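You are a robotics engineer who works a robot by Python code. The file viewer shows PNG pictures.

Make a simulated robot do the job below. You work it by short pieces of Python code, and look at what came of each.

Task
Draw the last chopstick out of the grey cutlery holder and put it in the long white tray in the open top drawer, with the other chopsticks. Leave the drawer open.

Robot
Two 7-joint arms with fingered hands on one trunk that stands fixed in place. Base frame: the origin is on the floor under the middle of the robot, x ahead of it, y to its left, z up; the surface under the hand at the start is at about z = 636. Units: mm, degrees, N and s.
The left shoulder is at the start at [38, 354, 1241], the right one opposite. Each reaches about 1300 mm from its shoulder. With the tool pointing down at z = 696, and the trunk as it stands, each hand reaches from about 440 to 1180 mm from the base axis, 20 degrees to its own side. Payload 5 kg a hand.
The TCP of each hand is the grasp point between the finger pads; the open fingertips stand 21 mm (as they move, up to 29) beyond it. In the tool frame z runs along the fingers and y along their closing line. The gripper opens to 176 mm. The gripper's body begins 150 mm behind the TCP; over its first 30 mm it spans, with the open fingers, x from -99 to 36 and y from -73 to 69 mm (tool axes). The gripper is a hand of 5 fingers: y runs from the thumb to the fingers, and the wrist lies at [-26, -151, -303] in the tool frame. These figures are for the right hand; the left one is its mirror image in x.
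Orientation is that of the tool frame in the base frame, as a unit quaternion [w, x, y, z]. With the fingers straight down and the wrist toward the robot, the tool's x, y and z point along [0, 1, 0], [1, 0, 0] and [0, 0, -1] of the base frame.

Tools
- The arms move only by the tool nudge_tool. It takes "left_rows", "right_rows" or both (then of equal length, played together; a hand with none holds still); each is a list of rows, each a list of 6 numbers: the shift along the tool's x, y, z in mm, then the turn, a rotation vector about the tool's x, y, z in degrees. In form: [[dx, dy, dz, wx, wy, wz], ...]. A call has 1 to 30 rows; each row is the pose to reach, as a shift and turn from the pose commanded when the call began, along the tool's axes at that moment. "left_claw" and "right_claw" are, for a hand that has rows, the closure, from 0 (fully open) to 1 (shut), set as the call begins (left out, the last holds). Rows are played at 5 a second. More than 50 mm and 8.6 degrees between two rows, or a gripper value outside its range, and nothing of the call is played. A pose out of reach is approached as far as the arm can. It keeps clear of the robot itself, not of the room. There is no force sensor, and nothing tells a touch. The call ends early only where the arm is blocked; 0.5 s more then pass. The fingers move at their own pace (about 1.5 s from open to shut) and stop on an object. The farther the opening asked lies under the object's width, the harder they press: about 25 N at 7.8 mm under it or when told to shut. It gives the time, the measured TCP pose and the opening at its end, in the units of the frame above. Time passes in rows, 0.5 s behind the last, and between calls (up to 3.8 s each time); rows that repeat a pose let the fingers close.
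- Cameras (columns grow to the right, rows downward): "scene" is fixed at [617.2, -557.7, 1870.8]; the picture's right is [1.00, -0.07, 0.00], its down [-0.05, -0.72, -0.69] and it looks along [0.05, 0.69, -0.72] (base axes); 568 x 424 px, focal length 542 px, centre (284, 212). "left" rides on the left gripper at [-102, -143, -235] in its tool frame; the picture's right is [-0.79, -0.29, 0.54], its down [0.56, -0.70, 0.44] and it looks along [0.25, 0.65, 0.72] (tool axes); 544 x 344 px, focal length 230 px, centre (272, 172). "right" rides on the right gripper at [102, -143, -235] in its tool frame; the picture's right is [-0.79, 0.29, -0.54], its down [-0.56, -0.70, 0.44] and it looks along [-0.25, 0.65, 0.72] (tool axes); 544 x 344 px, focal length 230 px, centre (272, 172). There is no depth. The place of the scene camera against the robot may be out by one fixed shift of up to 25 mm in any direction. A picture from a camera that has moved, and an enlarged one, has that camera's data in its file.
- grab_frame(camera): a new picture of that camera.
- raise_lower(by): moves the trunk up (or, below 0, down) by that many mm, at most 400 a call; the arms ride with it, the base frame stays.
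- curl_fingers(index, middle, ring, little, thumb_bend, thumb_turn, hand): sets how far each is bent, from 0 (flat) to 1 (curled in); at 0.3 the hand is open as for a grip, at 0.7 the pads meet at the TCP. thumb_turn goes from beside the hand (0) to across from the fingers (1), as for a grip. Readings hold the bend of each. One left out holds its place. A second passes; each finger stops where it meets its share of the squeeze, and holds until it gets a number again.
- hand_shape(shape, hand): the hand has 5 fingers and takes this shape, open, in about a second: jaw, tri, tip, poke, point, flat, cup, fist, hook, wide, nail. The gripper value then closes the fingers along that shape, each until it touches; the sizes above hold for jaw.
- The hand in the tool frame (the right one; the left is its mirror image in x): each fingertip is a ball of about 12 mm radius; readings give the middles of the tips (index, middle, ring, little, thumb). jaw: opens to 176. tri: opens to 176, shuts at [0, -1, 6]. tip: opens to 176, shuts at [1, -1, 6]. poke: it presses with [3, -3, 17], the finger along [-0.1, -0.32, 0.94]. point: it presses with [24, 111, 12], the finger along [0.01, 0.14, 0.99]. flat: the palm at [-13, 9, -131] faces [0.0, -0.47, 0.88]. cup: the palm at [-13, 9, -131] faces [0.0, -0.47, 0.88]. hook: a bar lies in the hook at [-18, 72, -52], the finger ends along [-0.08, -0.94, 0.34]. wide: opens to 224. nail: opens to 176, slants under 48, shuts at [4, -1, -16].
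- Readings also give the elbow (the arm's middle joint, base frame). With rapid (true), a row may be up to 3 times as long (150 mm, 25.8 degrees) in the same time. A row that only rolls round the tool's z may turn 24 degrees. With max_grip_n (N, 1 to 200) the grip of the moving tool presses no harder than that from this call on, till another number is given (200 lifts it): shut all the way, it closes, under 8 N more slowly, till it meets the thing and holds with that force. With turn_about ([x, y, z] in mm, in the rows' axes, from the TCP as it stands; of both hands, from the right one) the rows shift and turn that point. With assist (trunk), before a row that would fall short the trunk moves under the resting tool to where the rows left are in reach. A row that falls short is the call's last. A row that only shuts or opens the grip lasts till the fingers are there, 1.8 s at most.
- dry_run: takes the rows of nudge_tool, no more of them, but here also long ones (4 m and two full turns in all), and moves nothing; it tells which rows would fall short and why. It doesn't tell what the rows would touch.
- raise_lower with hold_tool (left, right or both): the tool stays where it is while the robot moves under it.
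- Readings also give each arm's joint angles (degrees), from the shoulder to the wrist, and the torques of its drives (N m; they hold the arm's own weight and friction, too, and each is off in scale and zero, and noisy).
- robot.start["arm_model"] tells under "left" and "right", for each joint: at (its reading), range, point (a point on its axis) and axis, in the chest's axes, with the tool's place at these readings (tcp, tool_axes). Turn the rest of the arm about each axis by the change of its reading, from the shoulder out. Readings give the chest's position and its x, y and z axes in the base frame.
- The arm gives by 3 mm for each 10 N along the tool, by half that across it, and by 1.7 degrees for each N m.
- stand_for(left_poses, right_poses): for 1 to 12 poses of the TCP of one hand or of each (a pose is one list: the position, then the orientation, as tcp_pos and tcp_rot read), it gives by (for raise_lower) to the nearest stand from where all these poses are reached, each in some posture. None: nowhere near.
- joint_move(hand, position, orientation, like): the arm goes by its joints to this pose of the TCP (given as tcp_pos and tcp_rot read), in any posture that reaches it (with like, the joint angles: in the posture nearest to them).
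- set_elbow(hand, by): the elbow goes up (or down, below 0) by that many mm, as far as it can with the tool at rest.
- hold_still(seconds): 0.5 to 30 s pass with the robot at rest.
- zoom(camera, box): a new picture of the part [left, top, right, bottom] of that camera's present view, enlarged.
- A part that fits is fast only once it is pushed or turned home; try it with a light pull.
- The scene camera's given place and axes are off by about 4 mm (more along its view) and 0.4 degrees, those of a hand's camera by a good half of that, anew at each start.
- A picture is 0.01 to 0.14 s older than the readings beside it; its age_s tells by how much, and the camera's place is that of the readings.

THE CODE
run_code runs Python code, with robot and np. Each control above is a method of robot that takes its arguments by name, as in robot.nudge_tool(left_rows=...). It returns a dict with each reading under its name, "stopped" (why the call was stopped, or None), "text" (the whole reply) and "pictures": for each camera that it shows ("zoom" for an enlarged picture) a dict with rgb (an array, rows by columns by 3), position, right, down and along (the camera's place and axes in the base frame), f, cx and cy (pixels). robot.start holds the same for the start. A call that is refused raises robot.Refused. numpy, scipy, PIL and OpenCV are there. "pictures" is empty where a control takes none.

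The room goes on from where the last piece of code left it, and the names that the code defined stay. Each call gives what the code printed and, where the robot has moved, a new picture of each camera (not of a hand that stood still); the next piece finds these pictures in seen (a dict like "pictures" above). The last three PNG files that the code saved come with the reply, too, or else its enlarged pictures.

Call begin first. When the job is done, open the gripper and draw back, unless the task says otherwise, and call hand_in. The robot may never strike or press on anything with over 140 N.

Request:
begin()

```text
The code runs in /workdir/runs/start0.
t: 0.0
left_tcp_pos: [614.3, 680.2, 1081.0]
left_tcp_rot: [-0.001, 0.705, 0.709, 0.001]
left_width: 175.5
left_shape: jaw
left_bend: [0.3, 0.3, 0.3, 0.3, 0.3, 0.97]
left_fingertips: [[-11.1, 100.1, 6.1], [18.1, 99.7, 6.8], [48.3, 101.2, 0.8], [75.3, 98.2, -32.1], [-0.6, -101.2, 4.1]]
left_joint angles: [22.7, 65.4, 19.9, 118.1, 68.8, -100.0, 18.0]
left_joint torques: [33.85, 44.69, 26.95, 6.93, -1.39, 5.19, 0.48]
left_elbow: [133.5, 814.5, 1066.9]
right_tcp_pos: [658.6, 58.2, 1045.4]
right_tcp_rot: [-0.001, 0.707, 0.707, 0.0]
right_width: 175.7
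right_shape: jaw
right_bend: [0.3, 0.3, 0.3, 0.3, 0.3, 0.97]
right_fingertips: [[11.8, 100.6, 6.4], [-19.1, 101.0, 7.1], [-49.1, 101.2, 0.2], [-74.4, 98.1, -31.6], [0.0, -101.2, 3.8]]
right_joint angles: [82.1, 7.0, -64.7, 111.0, 44.4, -116.8, 80.9]
right_joint torques: [64.04, -1.71, 41.37, 6.11, -4.91, 1.15, -0.27]
right_elbow: [533.0, -378.2, 1150.4]
trunk travel left (down, up): [-400.0, 401.0]
chest position: [36.1, -0.6, 1242.7]
chest axes: [[0.9964, 0.0004, -0.0844], [-0.0004, 1.0, -0.0002], [0.0844, 0.0002, 0.9964]]
at 0 s; pictures: scene, right, left
```

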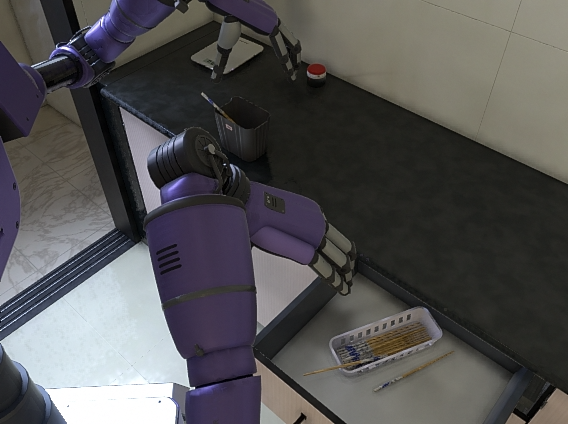

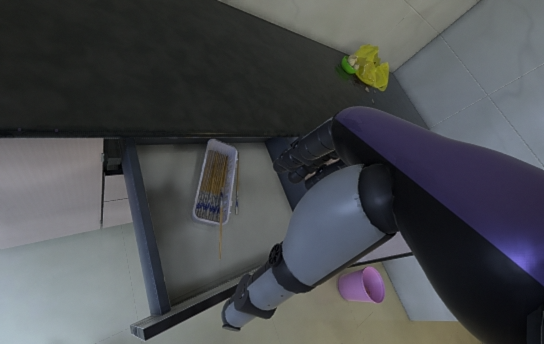

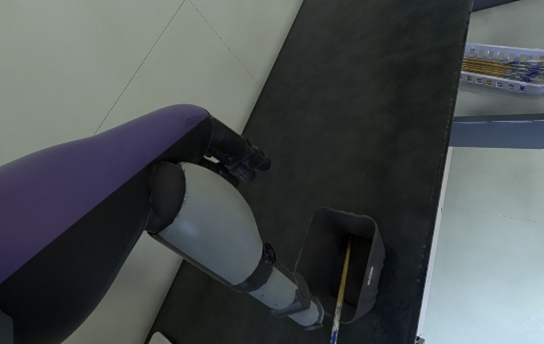

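```python
print({k:v for k,v in robot.start.items() if k not in('pictures','text')})
for c,p in robot.start['pictures'].items():
    print(c,{k:v for k,v in p.items() if k!='rgb'})
z1=robot.zoom(camera='scene',box=[180,70,300,170])
z2=robot.zoom(camera='scene',box=[290,280,480,410])
z3=robot.zoom(camera='left',box=[270,190,420,344])
print(z3['text'])
print({k:v for k,v in z3['pictures']['zoom'].items() if k!='rgb'})
```

```text
{'stopped': None, 't': 0.0, 'left_tcp_pos': [614.3, 680.2, 1081.0], 'left_tcp_rot': [-0.001, 0.705, 0.709, 0.001], 'left_width': 175.5, 'left_shape': 'jaw', 'left_bend': [0.3, 0.3, 0.3, 0.3, 0.3, 0.97], 'left_fingertips': [[-11.1, 100.1, 6.1], [18.1, 99.7, 6.8], [48.3, 101.2, 0.8], [75.3, 98.2, -32.1], [-0.6, -101.2, 4.1]], 'left_joint angles': [22.7, 65.4, 19.9, 118.1, 68.8, -100.0, 18.0], 'left_joint torques': [33.85, 44.69, 26.95, 6.93, -1.39, 5.19, 0.48], 'left_elbow': [133.5, 814.5, 1066.9], 'right_tcp_pos': [658.6, 58.2, 1045.4], 'right_tcp_rot': [-0.001, 0.707, 0.707, 0.0], 'right_width': 175.7, 'right_shape': 'jaw', 'right_bend': [0.3, 0.3, 0.3, 0.3, 0.3, 0.97], 'right_fingertips': [[11.8, 100.6, 6.4], [-19.1, 101.0, 7.1], [-49.1, 101.2, 0.2], [-74.4, 98.1, -31.6], [0.0, -101.2, 3.8]], 'right_joint angles': [82.1, 7.0, -64.7, 111.0, 44.4, -116.8, 80.9], 'right_joint torques': [64.04, -1.71, 41.37, 6.11, -4.91, 1.15, -0.27], 'right_elbow': [533.0, -378.2, 1150.4], 'trunk travel left (down, up)': [-400.0, 401.0], 'chest position': [36.1, -0.6, 1242.7], 'chest axes': [[0.9964, 0.0004, -0.0844], [-0.0004, 1.0, -0.0002], [0.0844, 0.0002, 0.9964]], 'arm_model': {'left': {'at': [22.68, 65.44, 19.86, 118.12, 68.78, -99.96, 17.99], 'range': [[-66.0, 170.0], [-23.0, 147.0], [-147.0, 147.0], [2.0, 144.0], [-164.0, 164.0], [-115.0, 115.0], [-172.0, 172.0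]], 'point': [[2.2, 268.2, -0.5], [2.2, 353.9, -0.5], [27.0, 490.1, -57.6], [112.1, 813.2, -166.5], [214.9, 800.3, -55.3], [394.7, 704.9, 182.9], [431.9, 705.1, 142.4]], 'axis': [[0.0, -1.0, -0.0002], [0.917, -0.0001, 0.3988], [-0.1657, -0.9096, 0.381], [0.6528, -0.3907, -0.649], [-0.5739, 0.3042, -0.7603], [-0.2247, -0.9513, -0.211], [-0.6763, -0.0036, 0.7366]], 'slides': [False, False, False, False, False, False, False], 'tcp': [574.2, 679.8, -103.8], 'tool_axes': [[-0.0029, 1.0, 0.0022], [0.9953, 0.0027, 0.0969], [0.0969, 0.0025, -0.9953]]}, 'right': {'at': [82.14, 6.95, -64.68, 110.95, 44.38, -116.8, 80.88], 'range': [[-66.0, 170.0], [-23.0, 147.0], [-147.0, 147.0], [2.0, 144.0], [-164.0, 164.0], [-115.0, 115.0], [-172.0, 172.0]], 'point': [[2.2, -268.6, -0.6], [2.2, -354.3, -0.6], [149.8, -372.5, -18.9], [499.9, -381.8, -46.3], [506.1, -244.2, 18.0], [442.8, 31.9, 152.0], [480.1, 31.9, 111.6]], 'axis': [[0.0, -1.0, -0.0002], [-0.1225, 0.0002, -0.9925], [0.9852, -0.121, -0.1216], [0.0594, -0.4247, 0.9034], [-0.2019, 0.8812, 0.4276], [0.7261, -0.1583, 0.6691], [0.6777, 0.0004, -0.7353]], 'slides': [False, False, False, False, False, False, False], 'tcp': [622.7, 58.3, -134.3], 'tool_axes': [[-0.0004, 1.0, 0.0002], [0.9951, 0.0004, 0.0987], [0.0987, 0.0002, -0.9951]]}}}
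scene {'position': array([ 617.2, -557.7, 1870.8]), 'right': array([ 0.9978, -0.0657,  0.    ]), 'down': array([-0.0475, -0.7214, -0.6909]), 'along': array([ 0.0454,  0.6894, -0.723 ]), 'f': 541.7, 'cx': 284.0, 'cy': 212.0, 'age_s': 0.087}
right {'position': array([ 517. ,  161.1, 1280.5]), 'right': array([ 0.288 , -0.7903,  0.5408]), 'down': array([-0.702 , -0.5583, -0.4421]), 'along': array([ 0.6513, -0.2523, -0.7156]), 'f': 229.7, 'cx': 272.0, 'cy': 172.0, 'age_s': 0.039}
left {'position': array([ 472.6,  577.2, 1316.6]), 'right': array([-0.2856, -0.7905, -0.5417]), 'down': array([-0.7048,  0.5564, -0.4402]), 'along': array([ 0.6495,  0.256 , -0.716 ]), 'f': 229.7, 'cx': 272.0, 'cy': 172.0, 'age_s': 0.033}
2.23 times; it has an f, cx and cy of its own
{'position': array([ 472.6,  577.2, 1316.6]), 'right': array([-0.2856, -0.7905, -0.5417]), 'down': array([-0.7048,  0.5564, -0.4402]), 'along': array([ 0.6495,  0.256 , -0.716 ]), 'f': 513.0, 'cx': 108.9, 'cy': -40.2, 'age_s': 0.033}
at 0 s; pictures: 002_zoom.png, 003_zoom.png, 004_zoom.png
```

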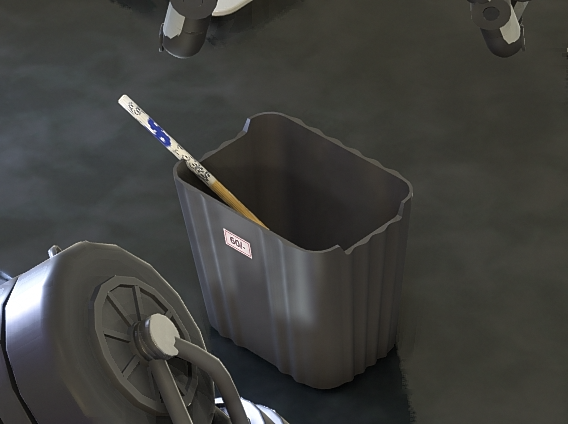

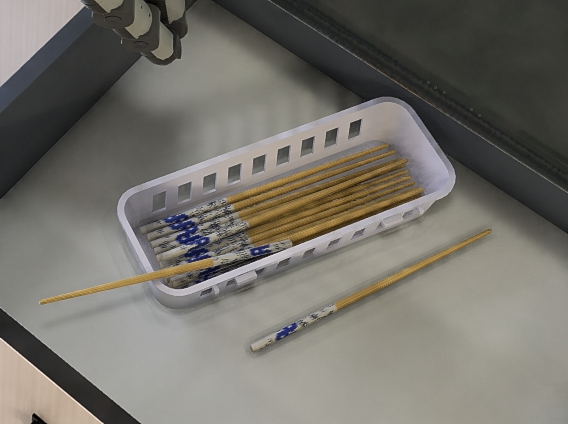

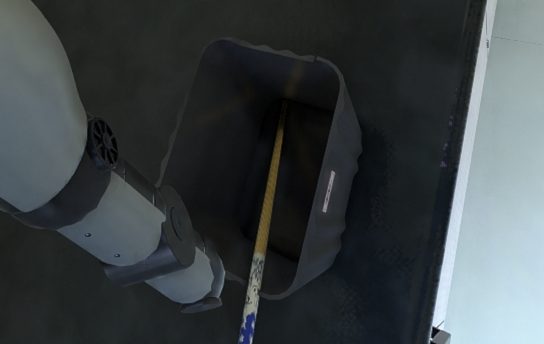

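```python
from scipy.spatial.transform import Rotation as R
from PIL import Image, ImageDraw
def ray(p,u,v):
    d=p['along']+p['right']*(u-p['cx'])/p['f']+p['down']*(v-p['cy'])/p['f']
    return np.array(p['position'],float),d/np.linalg.norm(d)
def tri(*rays):
    A=np.zeros((3,3));b=np.zeros(3)
    for o,d in rays:
        M=np.eye(3)-np.outer(d,d);A+=M;b+=M@o
    x=np.linalg.solve(A,b)
    return x.round(1),[round(float(np.linalg.norm(np.cross(x-o,d))),1) for o,d in rays]
def onz(p,u,v,z):
    o,d=ray(p,u,v);return (o+d*(z-o[2])/d[2]).round(1)
def proj(p,X):
    q=np.array(X,float)-p['position'];w=q@p['along']
    return np.array([p['cx']+p['f']*(q@p['right'])/w,p['cy']+p['f']*(q@p['down'])/w]).round(1)
Z1=z1['pictures']['zoom'];Z2=z2['pictures']['zoom'];Z3=z3['pictures']['zoom']
z4=robot.zoom(camera='right',box=[160,125,290,275]);Z4=z4['pictures']['zoom']
z5=robot.zoom(camera='left',box=[450,20,544,110]);Z5=z5['pictures']['zoom']
z6=robot.zoom(camera='left',box=[300,280,390,344]);Z6=z6['pictures']['zoom']
S0=robot.start['pictures']
```

```text
at 0 s; pictures: 005_zoom.png, 006_zoom.png, 007_zoom.png
```

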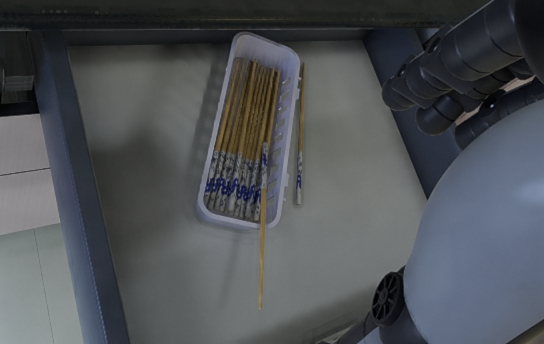

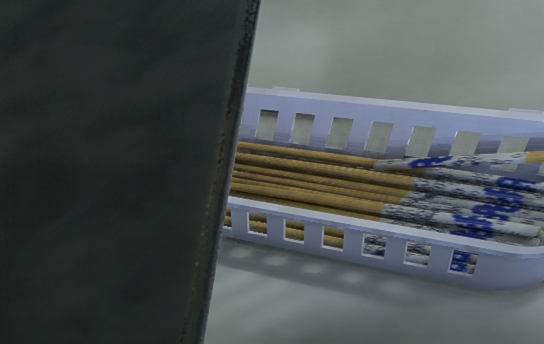

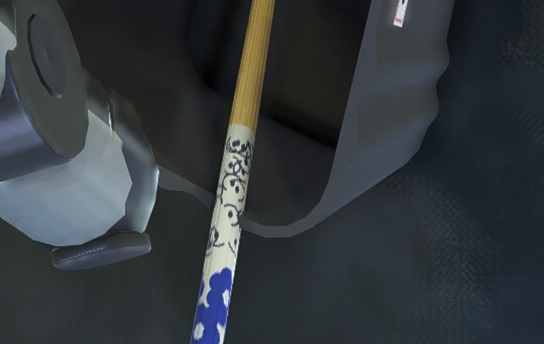

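```python
print('boundary',tri(ray(Z1,212,180),ray(Z6,243,127)))
print('blue start',tri(ray(Z1,167,143),ray(Z6,219,270)))
print('label',tri(ray(Z1,237,243),ray(Z3,329,192)))
# drawer
print('rim stick tip',tri(ray(Z2,40,302),ray(Z4,260,311)))
print('floor stick butt',tri(ray(Z2,252,348),ray(Z4,298,205)))
print('floor stick tip',tri(ray(Z2,491,231),ray(Z4,303,63)))
print('rim stick butt',tri(ray(Z2,291,243),ray(Z4,266,143)))
print('tray corner near-left',tri(ray(Z2,122,200),ray(Z4,201,213)))
print('tray corner near-right',tri(ray(Z2,172,298),ray(Z4,275,225)))
print('tray corner far-left',tri(ray(Z2,395,99),ray(Z4,238,33)))
print('tray corner far-right',tri(ray(Z2,452,187),ray(Z4,298,54)))
```

```text
boundary (array([525.6, 680.9, 979. ]), [4.8, 4.8])
blue start (array([ 499.3,  691.6, 1002.3]), [3.8, 3.8])
label (array([541. , 629.9, 966.1]), [4.9, 4.9])
rim stick tip (array([691.7,   9.1, 742.4]), [6.8, 6.8])
floor stick butt (array([ 8.603e+02, -5.000e-01,  6.602e+02]), [7.2, 7.2])
floor stick tip (array([1079.9,   90. ,  652.8]), [7.0, 7.0])
rim stick butt (array([906.1,  80. , 673.3]), [6.8, 6.8])
tray corner near-left (array([766.5, 108.7, 706.6]), [9.2, 9.2])
tray corner near-right (array([798. ,  25.3, 702.2]), [6.1, 6.1])
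tray corner far-left (array([1016.2,  194.1,  698. ]), [7.1, 7.1])
tray corner far-right (array([1043.2,  107.5,  701. ]), [4.5, 4.5])
at 0 s; pictures: none, as the robot has not moved
```

```python
P=S0['scene']
print('door base',onz(P,135,238,0),onz(P,0,325,0))
for z in (840,860,880): print('counter edge',z,onz(P,100,88,z),onz(P,360,258,z),onz(P,560,388,z),'wall',onz(P,213,22,z),onz(P,565,183,z))
for z in (840,860,880): print('left cam edge',z,onz(S0['left'],472,5,z),onz(S0['left'],420,335,z),' right cam',onz(S0['right'],5,137,z),onz(S0['right'],270,137,z))
Image.fromarray(P['rgb']).resize((1420,1060),Image.LANCZOS).save('a.png')
```

```text
door base [  44.9 1107.     0. ] [-434.9  679.3    0. ]
counter edge 840 [ 101.4 1042.5  840. ] [856.4 258.5 840. ] [1202.9  -99.1  840. ] wall [ 469.8 1481.8  840. ] [1467.  485.  840.]
counter edge 860 [ 111.4 1011.4  860. ] [851.7 242.6 860. ] [1191.5 -108.   860. ] wall [ 472.7 1442.2  860. ] [1450.5  464.8  860. ]
counter edge 880 [121.4 980.4 880. ] [847.1 226.8 880. ] [1180.2 -116.9  880. ] wall [ 475.5 1402.7  880. ] [1434.   444.5  880. ]
left cam edge 840 [974.3 117.5 840. ] [460.6 626.2 840. ]  right cam [663.1 420.3 840. ] [1026.9   52.9  840. ]
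left cam edge 860 [953.2 136.8 860. ] [461.1 624.1 860. ]  right cam [656.5 408.6 860. ] [1003.7   57.8  860. ]
left cam edge 880 [932.2 156.1 880. ] [461.6 622.1 880. ]  right cam [649.8 396.8 880. ] [980.6  62.7 880. ]
at 0 s; pictures: a.png
```

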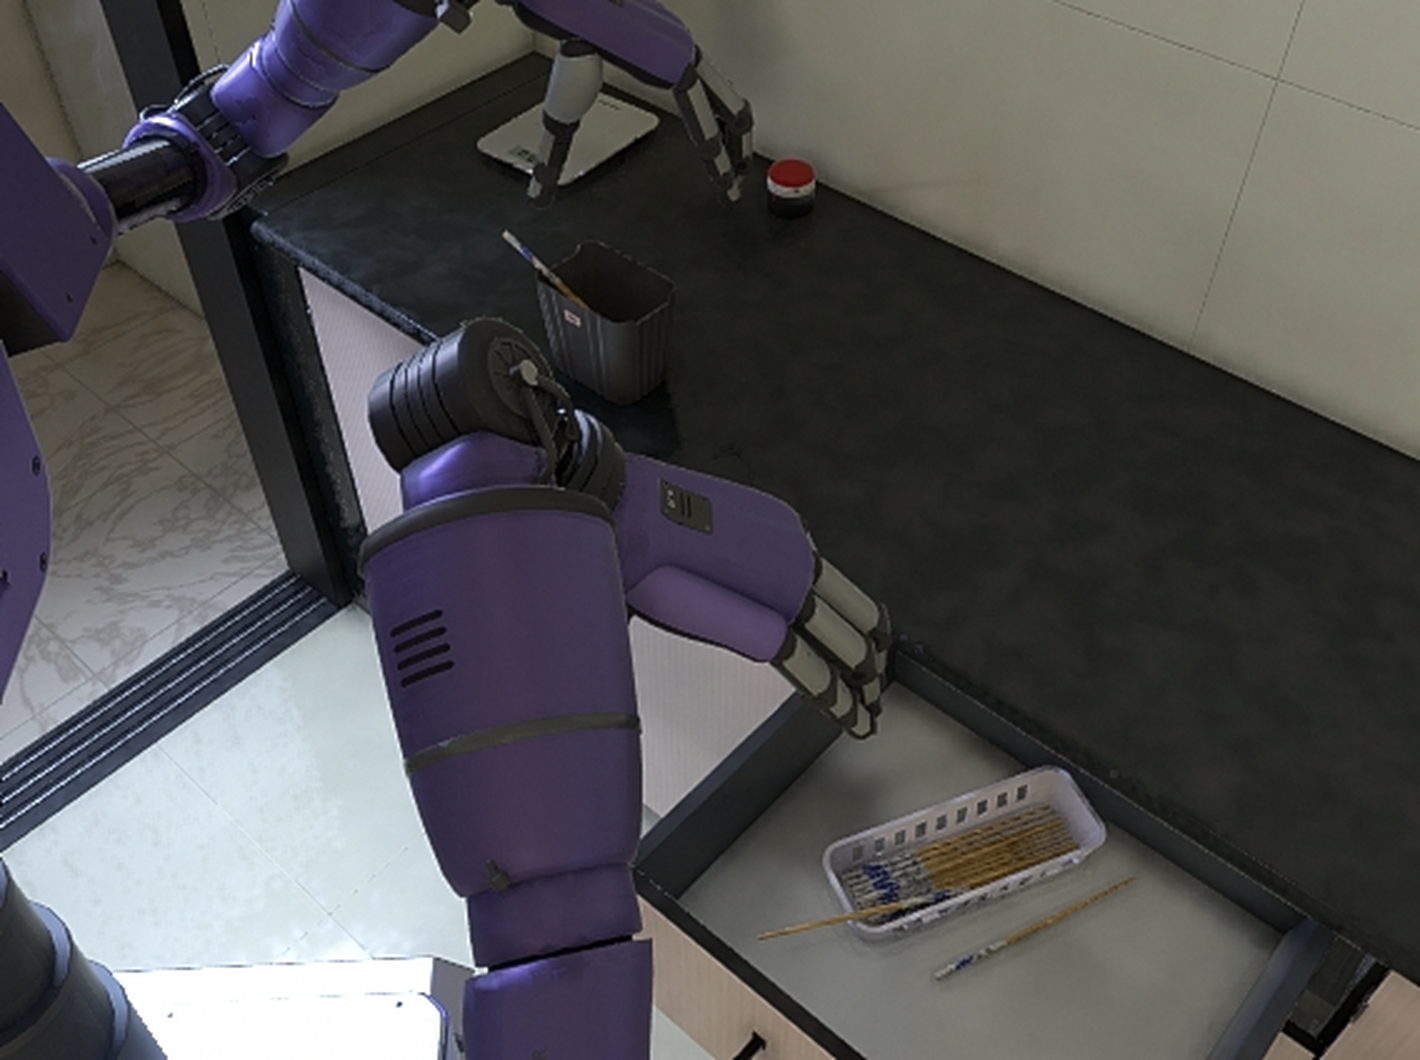

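```python
def q2R(q): return R.from_quat([q[1],q[2],q[3],q[0]])
def R2q(r):
    q=r.as_quat();return [float(q[3]),float(q[0]),float(q[1]),float(q[2])]
last=robot.start
def pose(h='left'): return np.array(last[h+'_tcp_pos'],float),q2R(last[h+'_tcp_rot'])
def mkrows(h,targets,step=25,astep=5):
    p0,r0=pose(h);rows=[];pa,ra=p0,r0
    for p,r in targets:
        p=np.array(p,float); r=ra if r is None else r
        dv=(ra.inv()*r).as_rotvec()
        n=max(1,int(np.ceil(max(np.linalg.norm(p-pa)/step,np.degrees(np.linalg.norm(dv))/astep))))
        for i in range(1,n+1):
            pp=pa+(p-pa)*i/n;rr=ra*R.from_rotvec(dv*i/n)
            rows.append([float(x) for x in list(r0.inv().apply(pp-p0))+list(np.degrees((r0.inv()*rr).as_rotvec()))])
        pa,ra=p,r
    return rows
def show(h='left'):
    print({k:last[k] for k in ['t','stopped',h+'_tcp_pos',h+'_tcp_rot',h+'_width',h+'_elbow',h+'_joint angles'] if k in last})
def go(h,targets,step=25,astep=5,**kw):
    global last
    rows=mkrows(h,targets,step,astep)
    assert len(rows)<=30,len(rows)
    last=robot.nudge_tool(**{h+'_rows':rows},**kw);show(h);return last
def claw(h,c,n=8,**kw):
    global last
    last=robot.nudge_tool(**{h+'_rows':[[0]*6]*n,h+'_claw':c},**kw)
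    print(c,last[h+'_width'],last[h+'_bend'],last[h+'_fingertips']);return last
p,r=pose()
go('left',[(p+[0,0,50],None),(p+[-40,10,70],None)])
for sh in ('tri','tip'):
    last=robot.hand_shape(shape=sh,hand='left');print(sh,last['left_width'],last['left_fingertips'])
    for c in (0.75,0.85,1.0):
        claw('left',c)
        if c==0.85:
            f=robot.grab_frame(camera='left');Image.fromarray(f['pictures']['left']['rgb']).resize((1088,688),Image.LANCZOS).save(sh+'.png')
```

```text
{'t': 1.3, 'stopped': None, 'left_tcp_pos': [575.1, 691.2, 1149.1], 'left_tcp_rot': [0.002, 0.705, 0.709, 0.002], 'left_width': 175.5, 'left_elbow': [121.2, 827.7, 1105.6], 'left_joint angles': [23.8, 70.2, 25.7, 118.3, 75.7, -103.9, 19.2]}
tri 174.0 [[-15.6, 98.4, 6.3], [15.2, 100.0, 6.8], [44.6, -13.1, -88.3], [63.6, -15.7, -100.3], [-0.6, -101.2, 4.1]]
0.75 43.8 [0.6, 0.6, 0.95, 0.96, 0.6, 1.0] [[-15.2, 34.4, 6.3], [14.9, 33.9, 6.7], [42.9, -14.0, -97.1], [63.4, -15.0, -108.0], [-0.3, -35.9, 5.3]]
0.85 26.2 [0.63, 0.64, 0.95, 0.96, 0.64, 1.0] [[-15.3, 25.9, 7.1], [15.7, 26.1, 6.3], [42.9, -12.3, -97.4], [63.9, -14.6, -108.5], [0.2, -26.7, 6.1]]
1.0 0.0 [0.71, 0.71, 1.0, 1.0, 0.72, 1.0] [[-15.0, 5.5, 6.0], [14.1, 5.9, 5.9], [43.7, -8.2, -114.1], [65.3, -9.2, -123.0], [0.5, -8.5, 3.8]]
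tip 161.0 [[-1.2, 96.7, 5.2], [16.4, -7.0, -82.8], [44.0, -11.9, -99.7], [65.0, -13.0, -114.4], [0.0, -95.0, 4.2]]
0.75 44.9 [0.59, 0.93, 0.95, 0.96, 0.6, 1.0] [[0.8, 34.0, 7.2], [15.0, -7.3, -82.4], [43.3, -13.0, -96.4], [63.9, -15.0, -108.3], [0.2, -35.5, 4.8]]
0.85 26.9 [0.64, 0.93, 0.95, 0.96, 0.64, 1.0] [[-0.7, 25.7, 7.0], [15.1, -6.7, -82.0], [43.3, -13.0, -96.4], [63.9, -15.0, -108.3], [-0.1, -26.9, 5.3]]
1.0 0.2 [0.7, 1.0, 1.0, 1.0, 0.7, 1.0] [[-2.8, 9.0, 7.2], [14.6, -4.0, -101.4], [44.5, -8.1, -113.5], [64.8, -9.9, -123.1], [-0.8, -10.3, 5.0]]
at 22 s; pictures: scene, left, tri.png, tip.png
```

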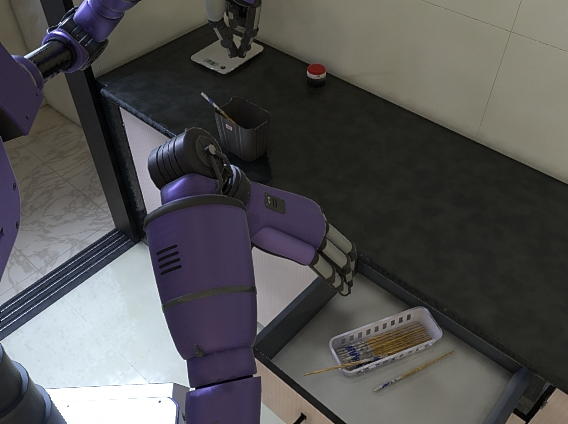

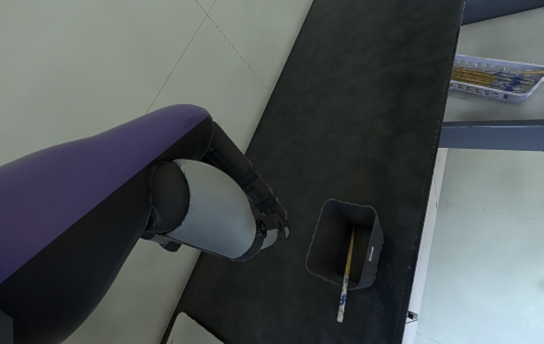

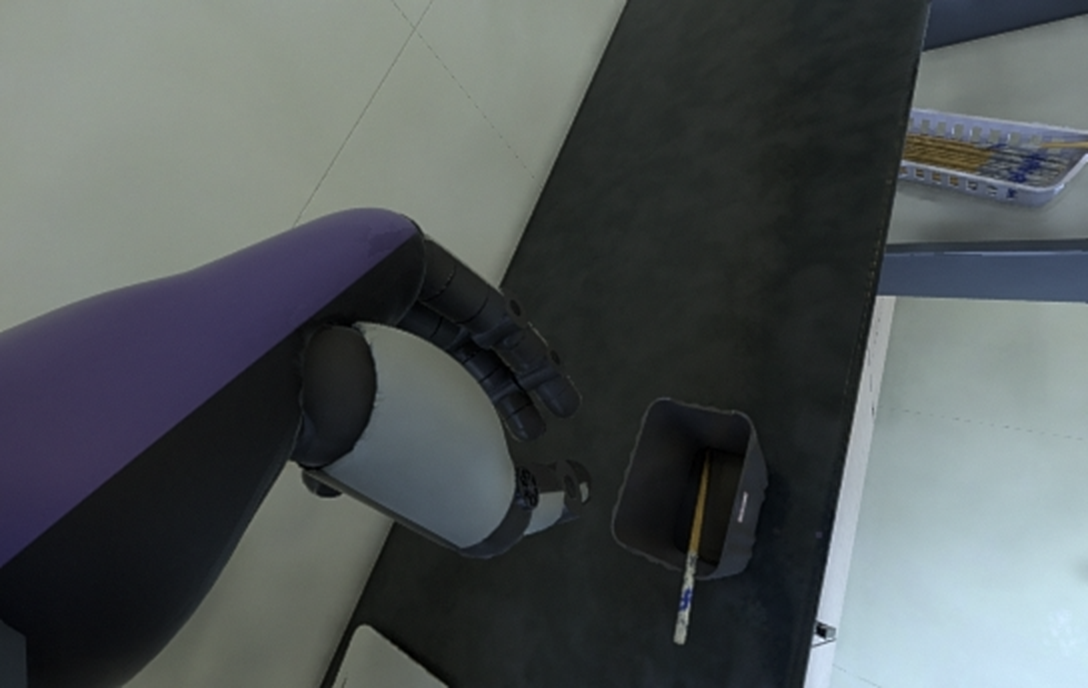

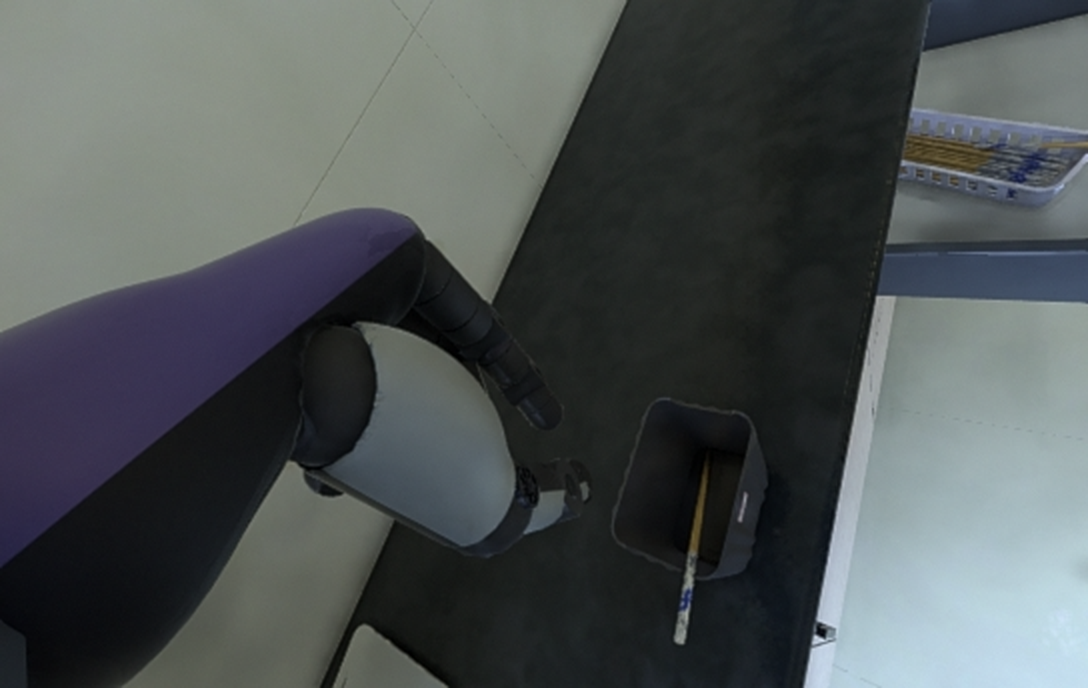

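```python
def zm(cam,box):
    return robot.zoom(camera=cam,box=[int(b) for b in box])['pictures']['zoom']
def zat(cam,X,half=60):
    P=robot.grab_frame(camera=cam)['pictures'][cam]
    u,v=proj(P,X);H,W=P['rgb'].shape[:2];hw=half*W/H
    u=np.clip(u,hw,W-hw);v=np.clip(v,half,H-half)
    return zm(cam,[u-hw,v-half,u+hw,v+half])
last=robot.hand_shape(shape='tri',hand='left');claw('left',0.75)
A1=zm('left',[270,190,450,330])
A1b=zm('left',[440,35,544,115])
p,r=pose()
go('left',[(p+[-70,-130,0],R.from_euler('z',-10,degrees=True)*r)])
A2=zat('left',[530,680,980],70)
```

```text
0.75 43.3 [0.6, 0.6, 0.95, 0.96, 0.6, 1.0] [[-14.1, 34.7, 7.1], [15.3, 33.3, 6.6], [42.9, -11.8, -97.0], [63.2, -14.5, -107.7], [-0.4, -35.4, 4.8]]
{'t': 27.9, 'stopped': None, 'left_tcp_pos': [502.8, 561.4, 1149.1], 'left_tcp_rot': [-0.005, 0.764, 0.646, 0.007], 'left_width': 43.4, 'left_elbow': [116.4, 835.6, 1123.3], 'left_joint angles': [23.7, 72.4, 26.4, 133.6, 86.9, -104.0, 28.5]}
at 28 s; pictures: scene, left, 022_zoom.png, 023_zoom.png, 026_zoom.png
```

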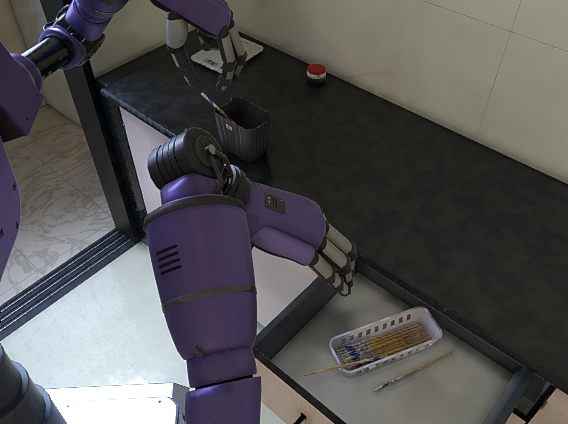

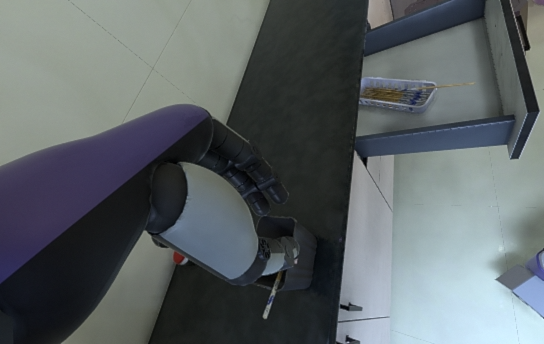

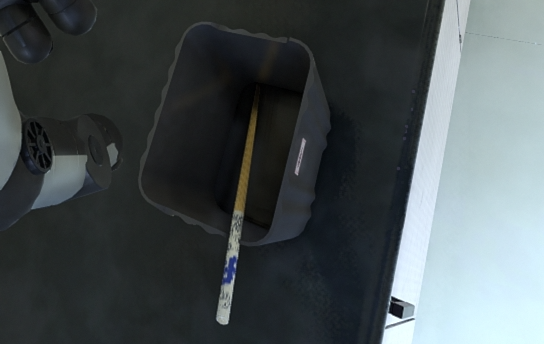

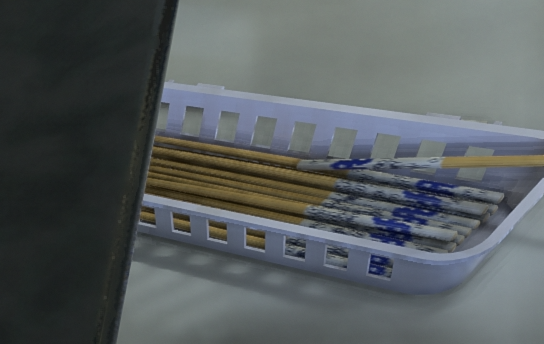

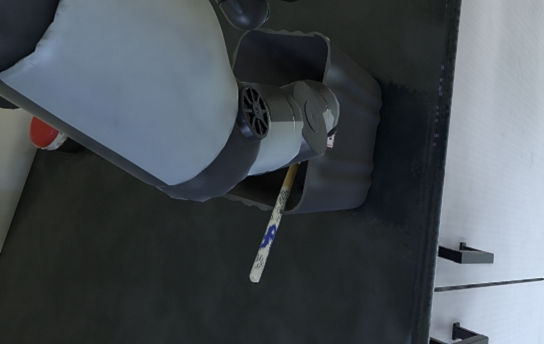

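```python
print('butt',tri(ray(A1,222,321),ray(A2,254,279)), tri(ray(A1,222,321),ray(Z1,123,99)))
print('boundary',tri(ray(A1,239,213),ray(A2,285.5,190)),tri(ray(A1,239,213),ray(A2,285.5,190),ray(Z6,243,127)))
print('tip',tri(ray(A1,258,86),ray(Z3,284,101)))
A2b=zm('left',[350,55,480,137])
A2c=zm('left',[345,0,544,170])
```

```text
butt (array([ 467.5,  708.7, 1013.1]), [0.4, 0.4]) (array([ 471.4,  706. , 1026.6]), [5.6, 5.6])
boundary (array([523.5, 684.3, 961.2]), [0.4, 0.4]) (array([523.5, 684.6, 960.9]), [0.6, 0.3, 0.5])
tip (array([625.4, 636.5, 879.1]), [0.5, 0.5])
at 28 s; pictures: 028_zoom.png, 029_zoom.png
```

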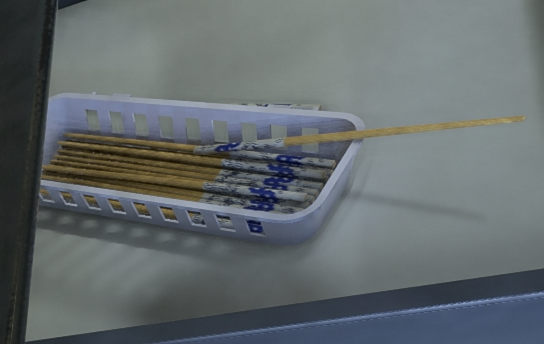

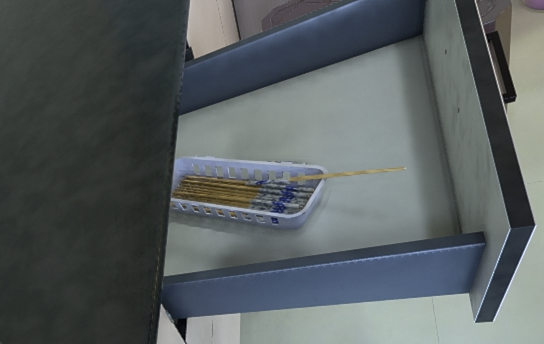

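```python
pts={'rimtip':(tri(ray(Z4,260,311),ray(A2b,525,118)),Z2,(40,302)),
'rimbutt':(tri(ray(Z4,266,143),ray(A2b,196,151)),Z2,(291,243)),
'floorbutt':(tri(ray(Z4,298,205),ray(A2b,320,107)),Z2,(252,348)),
'butt':(tri(ray(A1,222,321),ray(A2,254,279)),Z1,(123,99)),
'bound':(tri(ray(A1,239,213),ray(A2,285.5,190)),Z1,(212,180))}
A=np.zeros((3,3));b=np.zeros(3)
for k,((X,e),Z,uv) in pts.items():
    o,d=ray(Z,*uv);M=np.eye(3)-np.outer(d,d);print(k,X,e,(M@(X-o)).round(1));A+=M;b+=M@(X-o)
off=np.linalg.solve(A+0.02*np.eye(3),b);print(off)
def fix(Z):
    Z=dict(Z);Z['position']=Z['position']+off;return Z
Z2f=fix(Z2)
for n,a,b_ in [('nl',(122,200),(201,213)),('nr',(172,298),(275,225)),('fl',(395,99),(238,33)),('fr',(452,187),(298,54)),('floor tip',(491,231),(303,63))]:
    print(n,tri(ray(Z2f,*a),ray(Z4,*b_)))
for z in (685,695):
    print(z)
    print('Z4 left rim',onz(Z4,199,200,z),onz(Z4,232,42,z),'right rim',onz(Z4,282,215,z),onz(Z4,300,65,z),'near',onz(Z4,240,224,z),'far',onz(Z4,268,40,z))
    print('A2b left rim',onz(A2b,45,183,z),onz(A2b,270,216,z),'right rim',onz(A2b,80,95,z),onz(A2b,330,113,z),'near',onz(A2b,340,175,z))
    print('Z2 left rim',onz(Z2f,135,187,z),onz(Z2f,370,100,z),'right rim',onz(Z2f,195,294,z),onz(Z2f,440,197,z),'near',onz(Z2f,135,250,z),'far',onz(Z2f,432,138,z))
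```

```text
rimtip [690.2   5.3 731.5] [2.0, 2.0] [-8.3 -9.2 -5.3]
rimbutt [907.4  76.2 662.3] [1.4, 1.4] [ -5.8 -10.5  -7.1]
floorbutt [857.1  -2.7 657.4] [2.6, 2.6] [-9.4 -5.4 -4.5]
butt [ 467.5  708.7 1013.1] [0.4, 0.4] [-8.3 -6.8 -8.8]
bound [523.5 684.3 961.2] [0.4, 0.4] [ -5.9  -8.4 -11.1]
[ -7.07802836  -6.01761396 -10.6552679 ]
nl (array([764.8, 105.7, 696.4]), [3.3, 3.3])
nr (array([796. ,  21.5, 693.5]), [0.2, 0.2])
fl (array([1012.8,  190.5,  693. ]), [0.2, 0.2])
fr (array([1039.8,  103.8,  696.1]), [2.3, 2.3])
floor tip (array([1076.6,   86.3,  647.8]), [0.3, 0.3])
685
Z4 left rim [778.4 113.2 685. ] [999.6 189.9 685. ] right rim [816.  17. 685.] [1036.7   92.9  685. ] near [778.4  58.  685. ] far [1040.9  151.3  685. ]
A2b left rim [982.  173.6 685. ] [794.9 111.5 685. ] right rim [1034.3   85.6  685. ] [829.6  17.7 685. ] near [781.1  60.4 685. ]
Z2 left rim [781.6 125.4 685. ] [994.1 196.3 685. ] right rim [816.  28. 685.] [1029.6   99.7  685. ] near [774.1  68.7 685. ] far [1037.5  155.5  685. ]
695
Z4 left rim [774. 114. 695.] [991.5 189.4 695. ] right rim [811.   19.5 695. ] [1028.    94.1  695. ] near [774.   59.7 695. ] far [1032.1  151.5  695. ]
A2b left rim [972.9 177.9 695. ] [788.4 116.8 695. ] right rim [1024.4   91.3  695. ] [822.7  24.3 695. ] near [774.8  66.3 695. ]
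Z2 left rim [780.1 119.5 695. ] [990.8 189.8 695. ] right rim [814.3  23.  695. ] [1026.    94.1  695. ] near [772.7  63.3 695. ] far [1033.9  149.3  695. ]
at 28 s; pictures: none, as the robot has not moved
```

```python
Sf=fix(S0['scene'])
print('front panel top, left end (inner, outer)',tri(ray(A2c,511,228),ray(S0['right'],143,328)),tri(ray(A2c,535,226),ray(S0['right'],145,339)))
print('left wall top at front',tri(ray(A2c,484,233),ray(S0['right'],162,314)))
for z in (770,790,810):
    print(z,'left wall inner top',onz(A2c,165,277,z),onz(A2c,484,233,z),'| right cam',onz(S0['right'],133,145,z),onz(S0['right'],169,305,z))
    print('   front inner',onz(A2c,456,5,z),onz(A2c,511,228,z),'| scene',onz(Sf,256,348,z),onz(Sf,340,420,z))
butt=np.array([467.5,708.7,1013.1]);bd=np.array([523.5,684.5,961.0]);dch=(bd-butt)/np.linalg.norm(bd-butt)
def frame(c,a,roll=0):
    # chopstick direction c; a = angle of the stick from tool x toward tool z
    y=np.cross(c,[0,0,1.]);y/=np.linalg.norm(y);z=np.cross(c,y)
    r=R.from_matrix(np.c_[c,y,z])
    return r*R.from_euler('x',roll,degrees=True)*R.from_euler('y',a,degrees=True)
print(frame(dch,20).as_matrix().round(2), frame(dch,20).inv().apply(dch))
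tu=np.array([0.948,0.319,0]);tv=np.array([-0.319,0.948,0]);tc=np.array([903.5,106.5,0])
for a in (15,25):
  for roll in (0,15):
    rg=frame(dch,a,roll);pg=butt+dch*28
    rr=frame(tu,a,roll);pr=tc-90*tu+10*tv+[0,0,685]
    print(a,roll,'wrist',(pg+rg.apply([26,-151,-303])).round(),(pr+rr.apply([26,-151,-303])).round(),'cam',(pr+rr.apply([-102,-143,-235])).round())
    rows=mkrows('left',[(pg+[0,0,100],rg),(pg,rg),(pg-dch*100+[0,0,100],rg),(pr+[-50,0,300],rr),(pr,rr)],step=150,astep=25)
    print(robot.dry_run(left_rows=rows)['text'])
```

```text
front panel top, left end (inner, outer) (array([521.1,  95.4, 819.8]), [0.4, 0.4]) (array([509.9,  84. , 817.3]), [0.8, 0.8])
left wall top at front (array([551.4,  70.9, 761.7]), [1.6, 1.6])
770 left wall inner top [796.6 320.8 770. ] [550.   77.1 770. ] | right cam [805.3 311.3 770. ] [565.6  68.1 770. ]
   front inner [ 810.3 -214.7  770. ] [536.4  61.4 770. ] | scene [588.1  58.5 770. ] [ 753.9 -116.3  770. ]
790 left wall inner top [781.8 325.9 790. ] [543.3  90.2 790. ] | right cam [794.  305.4 790. ] [563.7  71.7 790. ]
   front inner [ 795.1 -192.1  790. ] [530.2  74.9 790. ] | scene [588.5  47.1 790. ] [ 751.2 -124.5  790. ]
810 left wall inner top [767.1 331.  810. ] [536.5 103.2 810. ] | right cam [782.7 299.5 810. ] [561.8  75.4 810. ]
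   front inner [ 779.9 -169.5  810. ] [523.9  88.5 810. ] | scene [588.9  35.7 810. ] [ 748.6 -132.7  810. ]
[[ 0.86 -0.4  -0.32]
 [-0.37 -0.92  0.14]
 [-0.35 -0.   -0.94]] [9.39692621e-01 3.46062421e-17 3.42020143e-01]
15 0 wrist [ 688.  778. 1257.] [716. 213. 984.] cam [618. 172. 886.]
left hand would fall short: row 15, 16, 17 (row 15: joint 1, 2 at its end (1 is at the shoulder); short by 51.0 mm and 0.0 degrees; another posture of the arm reaches the last pose; with assist the robot looks for a place from which the rows are in reach)
left fingertips at the last pose, as now bent (base frame): [[809.0, 43.0, 681.0], [836.0, 52.0, 689.0], [823.0, 97.0, 796.0], [838.0, 105.0, 811.0], [800.0, 114.0, 686.0]]
15 15 wrist [ 673.  695. 1279.] [ 743.  135. 1013.] cam [636. 118. 916.]
left hand would fall short: row 14, 15, 16, 17 (row 14: joint 1, 2 at its end (1 is at the shoulder); short by 70.0 mm and 5.0 degrees; another posture of the arm reaches the last pose; with assist the robot looks for a place from which the rows are in reach)
left fingertips at the last pose, as now bent (base frame): [[808.0, 46.0, 673.0], [836.0, 54.0, 680.0], [831.0, 71.0, 796.0], [848.0, 74.0, 811.0], [800.0, 114.0, 695.0]]
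25 0 wrist [ 644.  797. 1280.] [668. 197. 971.] cam [588. 162. 855.]
left hand would fall short: row 15, 16, 17 (row 15: joint 1, 2 at its end (1 is at the shoulder); short by 46.0 mm and 0.0 degrees; another posture of the arm reaches the last pose; with assist the robot looks for a place from which the rows are in reach)
left fingertips at the last pose, as now bent (base frame): [[811.0, 43.0, 679.0], [837.0, 52.0, 691.0], [805.0, 91.0, 797.0], [817.0, 98.0, 815.0], [801.0, 114.0, 686.0]]
25 15 wrist [ 630.  717. 1302.] [ 693.  122. 1000.] cam [603. 115. 886.]
left hand would fall short: row 14, 15, 16, 17 (row 14: joint 1, 2 at its end (1 is at the shoulder); short by 55.0 mm and 4.0 degrees; another posture of the arm reaches the last pose; with assist the robot looks for a place from which the rows are in reach)
left fingertips at the last pose, as now bent (base frame): [[809.0, 48.0, 671.0], [836.0, 53.0, 683.0], [814.0, 65.0, 797.0], [828.0, 67.0, 815.0], [801.0, 114.0, 696.0]]
at 28 s; pictures: scene
```

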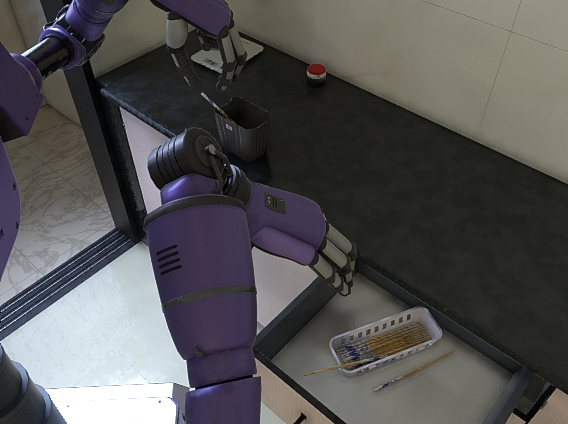

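```python
p,r=pose('right')
T=[(np.array([620,-380,1060.]),R.from_euler('z',35,degrees=True)*r)]
d=robot.dry_run(right_rows=mkrows('right',T,30,5));print(d['text'])
if 'short' not in d['text']: go('right',T,30,5)
for a,roll in ((15,0),(20,10)):
    rg=frame(dch,a,roll);pg=butt+dch*28
    rr=frame(tu,a,roll);pr=tc-90*tu+10*tv+[0,0,685]
    rows=mkrows('left',[(pg+[0,0,100],rg),(pg,rg),(pg-dch*100+[0,0,100],rg),(pr+[-50,0,300],rr),(pr,rr)],step=150,astep=25)
    print(robot.dry_run(left_rows=rows)['text'])
    print(robot.stand_for(left_poses=[list(pg)+R2q(rg),list(pr)+R2q(rr)])['text'])
```

```text
every row is in reach
right fingertips at the last pose, as now bent (base frame): [[694.0, -314.0, 1056.0], [711.0, -338.0, 1056.0], [728.0, -362.0, 1063.0], [741.0, -385.0, 1095.0], [535.0, -438.0, 1058.0]]
{'t': 32.0, 'stopped': None, 'right_tcp_pos': [616.7, -381.0, 1062.8], 'right_tcp_rot': [0.001, 0.462, 0.887, 0.0], 'right_width': 175.7, 'right_elbow': [210.5, -824.1, 1219.5], 'right_joint angles': [80.5, 73.2, -56.1, 127.7, 87.0, -73.5, 19.6]}
left hand would fall short: row 15, 16, 17 (row 15: joint 1, 2 at its end (1 is at the shoulder); short by 57.0 mm and 0.0 degrees; another posture of the arm reaches the last pose; with assist the robot looks for a place from which the rows are in reach)
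left fingertips at the last pose, as now bent (base frame): [[815.0, 51.0, 676.0], [843.0, 60.0, 684.0], [828.0, 104.0, 792.0], [843.0, 111.0, 808.0], [806.0, 122.0, 682.0]]
by: 0.0
left hand would fall short: row 14, 15, 16, 17 (row 14: joint 1, 2 at its end (1 is at the shoulder); short by 34.0 mm and 2.0 degrees; another posture of the arm reaches the last pose; with assist the robot looks for a place from which the rows are in reach)
left fingertips at the last pose, as now bent (base frame): [[816.0, 54.0, 670.0], [843.0, 61.0, 680.0], [825.0, 83.0, 793.0], [840.0, 87.0, 811.0], [806.0, 122.0, 689.0]]
by: 0.0
at 32 s; pictures: scene, right
```

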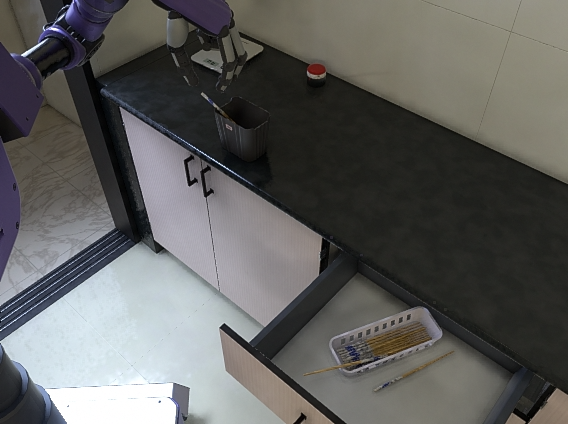

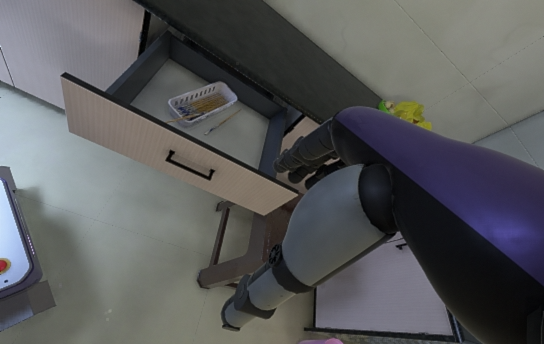

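```python
from scipy.optimize import least_squares
AM=robot.start['arm_model']['left']
def fk(q,dz=0):
    Rm=np.eye(3);t=np.zeros(3);pts=[]
    for i in range(7):
        a=np.array(AM['axis'][i]);p=np.array(AM['point'][i]);pts.append(Rm@p+t)
        Ri=R.from_rotvec(a/np.linalg.norm(a)*np.radians(q[i]-AM['at'][i])).as_matrix()
        t=Rm@(p-Ri@p)+t;Rm=Rm@Ri
    C=np.array(last['chest axes']).T;c=np.array(last['chest position'])+[0,0,dz]
    return C@(Rm@np.array(AM['tcp'])+t)+c,R.from_matrix(C@Rm@np.array(AM['tool_axes']).T),[C@x+c for x in pts]
print(fk(last['left_joint angles'])[0],last['left_tcp_pos'],last['chest position'],last['chest axes'])
lo,hi=np.array(AM['range']).T
def ik(p,r,q0,dz=0,w=0.02):
    def f(q):
        a,b,_=fk(q,dz);return np.r_[a-p,np.degrees((r.inv()*b).as_rotvec())*5,w*(q-q0)]
    s=least_squares(f,np.clip(q0,lo+3,hi-3),bounds=(lo+2,hi-2));return s.x,np.linalg.norm(s.fun[:6])
a,roll=20,5
rg=frame(dch,a,roll);pg=butt+dch*28
rr=frame(tu,a,roll);pr=tc-90*tu+10*tv+[0,0,685]
q=np.array(last['left_joint angles'])
for n,(p,r) in dict(pre=(pg+[0,0,100],rg),g=(pg,rg),out=(pg-dch*100+[0,0,100],rg),mid=(np.array([600,400,1100]),frame(np.array([1,0,-0.3])/np.hypot(1,.3),a,roll)),up=(pr+[-50,0,300],rr),up2=(pr+[-20,0,150],rr),rel=(pr,rr)).items():
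    q,e=ik(p,r,q);print(n,q.round(),round(e,1),'elbow',fk(q)[2][3].round())
rng=np.random.default_rng(0)
for i in range(10):
    q,e=ik(pr,rr,rng.uniform(lo,hi)*0.6);print(q.round(),round(e,1),'elbow',fk(q)[2][3].round())
```

```text
[ 485.15674315  561.69727132 1159.24780529] [502.3, 561.4, 1149.1] [35.1, 1.1, 1242.1] [[0.9964, 0.0, -0.0847], [0.0, 1.0, 0.0], [0.0847, 0.0, 0.9964]]
pre [ 143.   67. -141.   85.  137. -113.  -94.] 0.1 elbow [ 203.  804. 1389.]
g [ 136.   68. -143.   87.  134. -105.  -98.] 0.0 elbow [ 211.  809. 1361.]
out [ 157.   73. -145.   94.  135. -113.  -85.] 61.9 elbow [ 140.  826. 1377.]
mid [ 147.   60. -137.  108.  140.  -65.  -63.] 0.0 elbow [ 223.  773. 1445.]
up [ 139.   14. -145.  106.  115.  -14.  -10.] 0.0 elbow [ 403.  454. 1569.]
up2 [ 120.   17. -139.  100.   76.  -17.   17.] 0.0 elbow [ 483.  480. 1432.]
rel [ 103.   18. -134.   90.   59.  -18.   23.] 0.0 elbow [ 519.  484. 1288.]
[ 108.   11. -145.   85.  -80.    7.  170.] 24.8 elbow [ 524.  432. 1330.]
[  30.   -6.  -14.   90. -162.   84.  120.] 0.0 elbow [289. 295. 813.]
[ 29. -21.   2.  90.   4. -87. -76.] 0.0 elbow [266. 177. 833.]
[  37.   10.  -33.   90. -148.   76.  137.] 0.0 elbow [335. 422. 844.]
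[  30.   -6.  -14.   90. -162.   84.  120.] 0.0 elbow [289. 295. 813.]
[  30.   -6.  -14.   90. -162.   84.  120.] 0.0 elbow [289. 295. 813.]
[ 29. -18.  -2.  90.   7. -87. -72.] 0.0 elbow [270. 203. 825.]
[ 100.   20. -130.   90. -120.   21. -162.] 0.0 elbow [ 516.  500. 1269.]
[ 37.  10. -33.  90.  32. -76. -43.] 0.0 elbow [334. 421. 844.]
[ 34.   4. -26.  90.  27. -79. -49.] 0.0 elbow [316. 377. 826.]
at 32 s; pictures: none, as the robot has not moved
```

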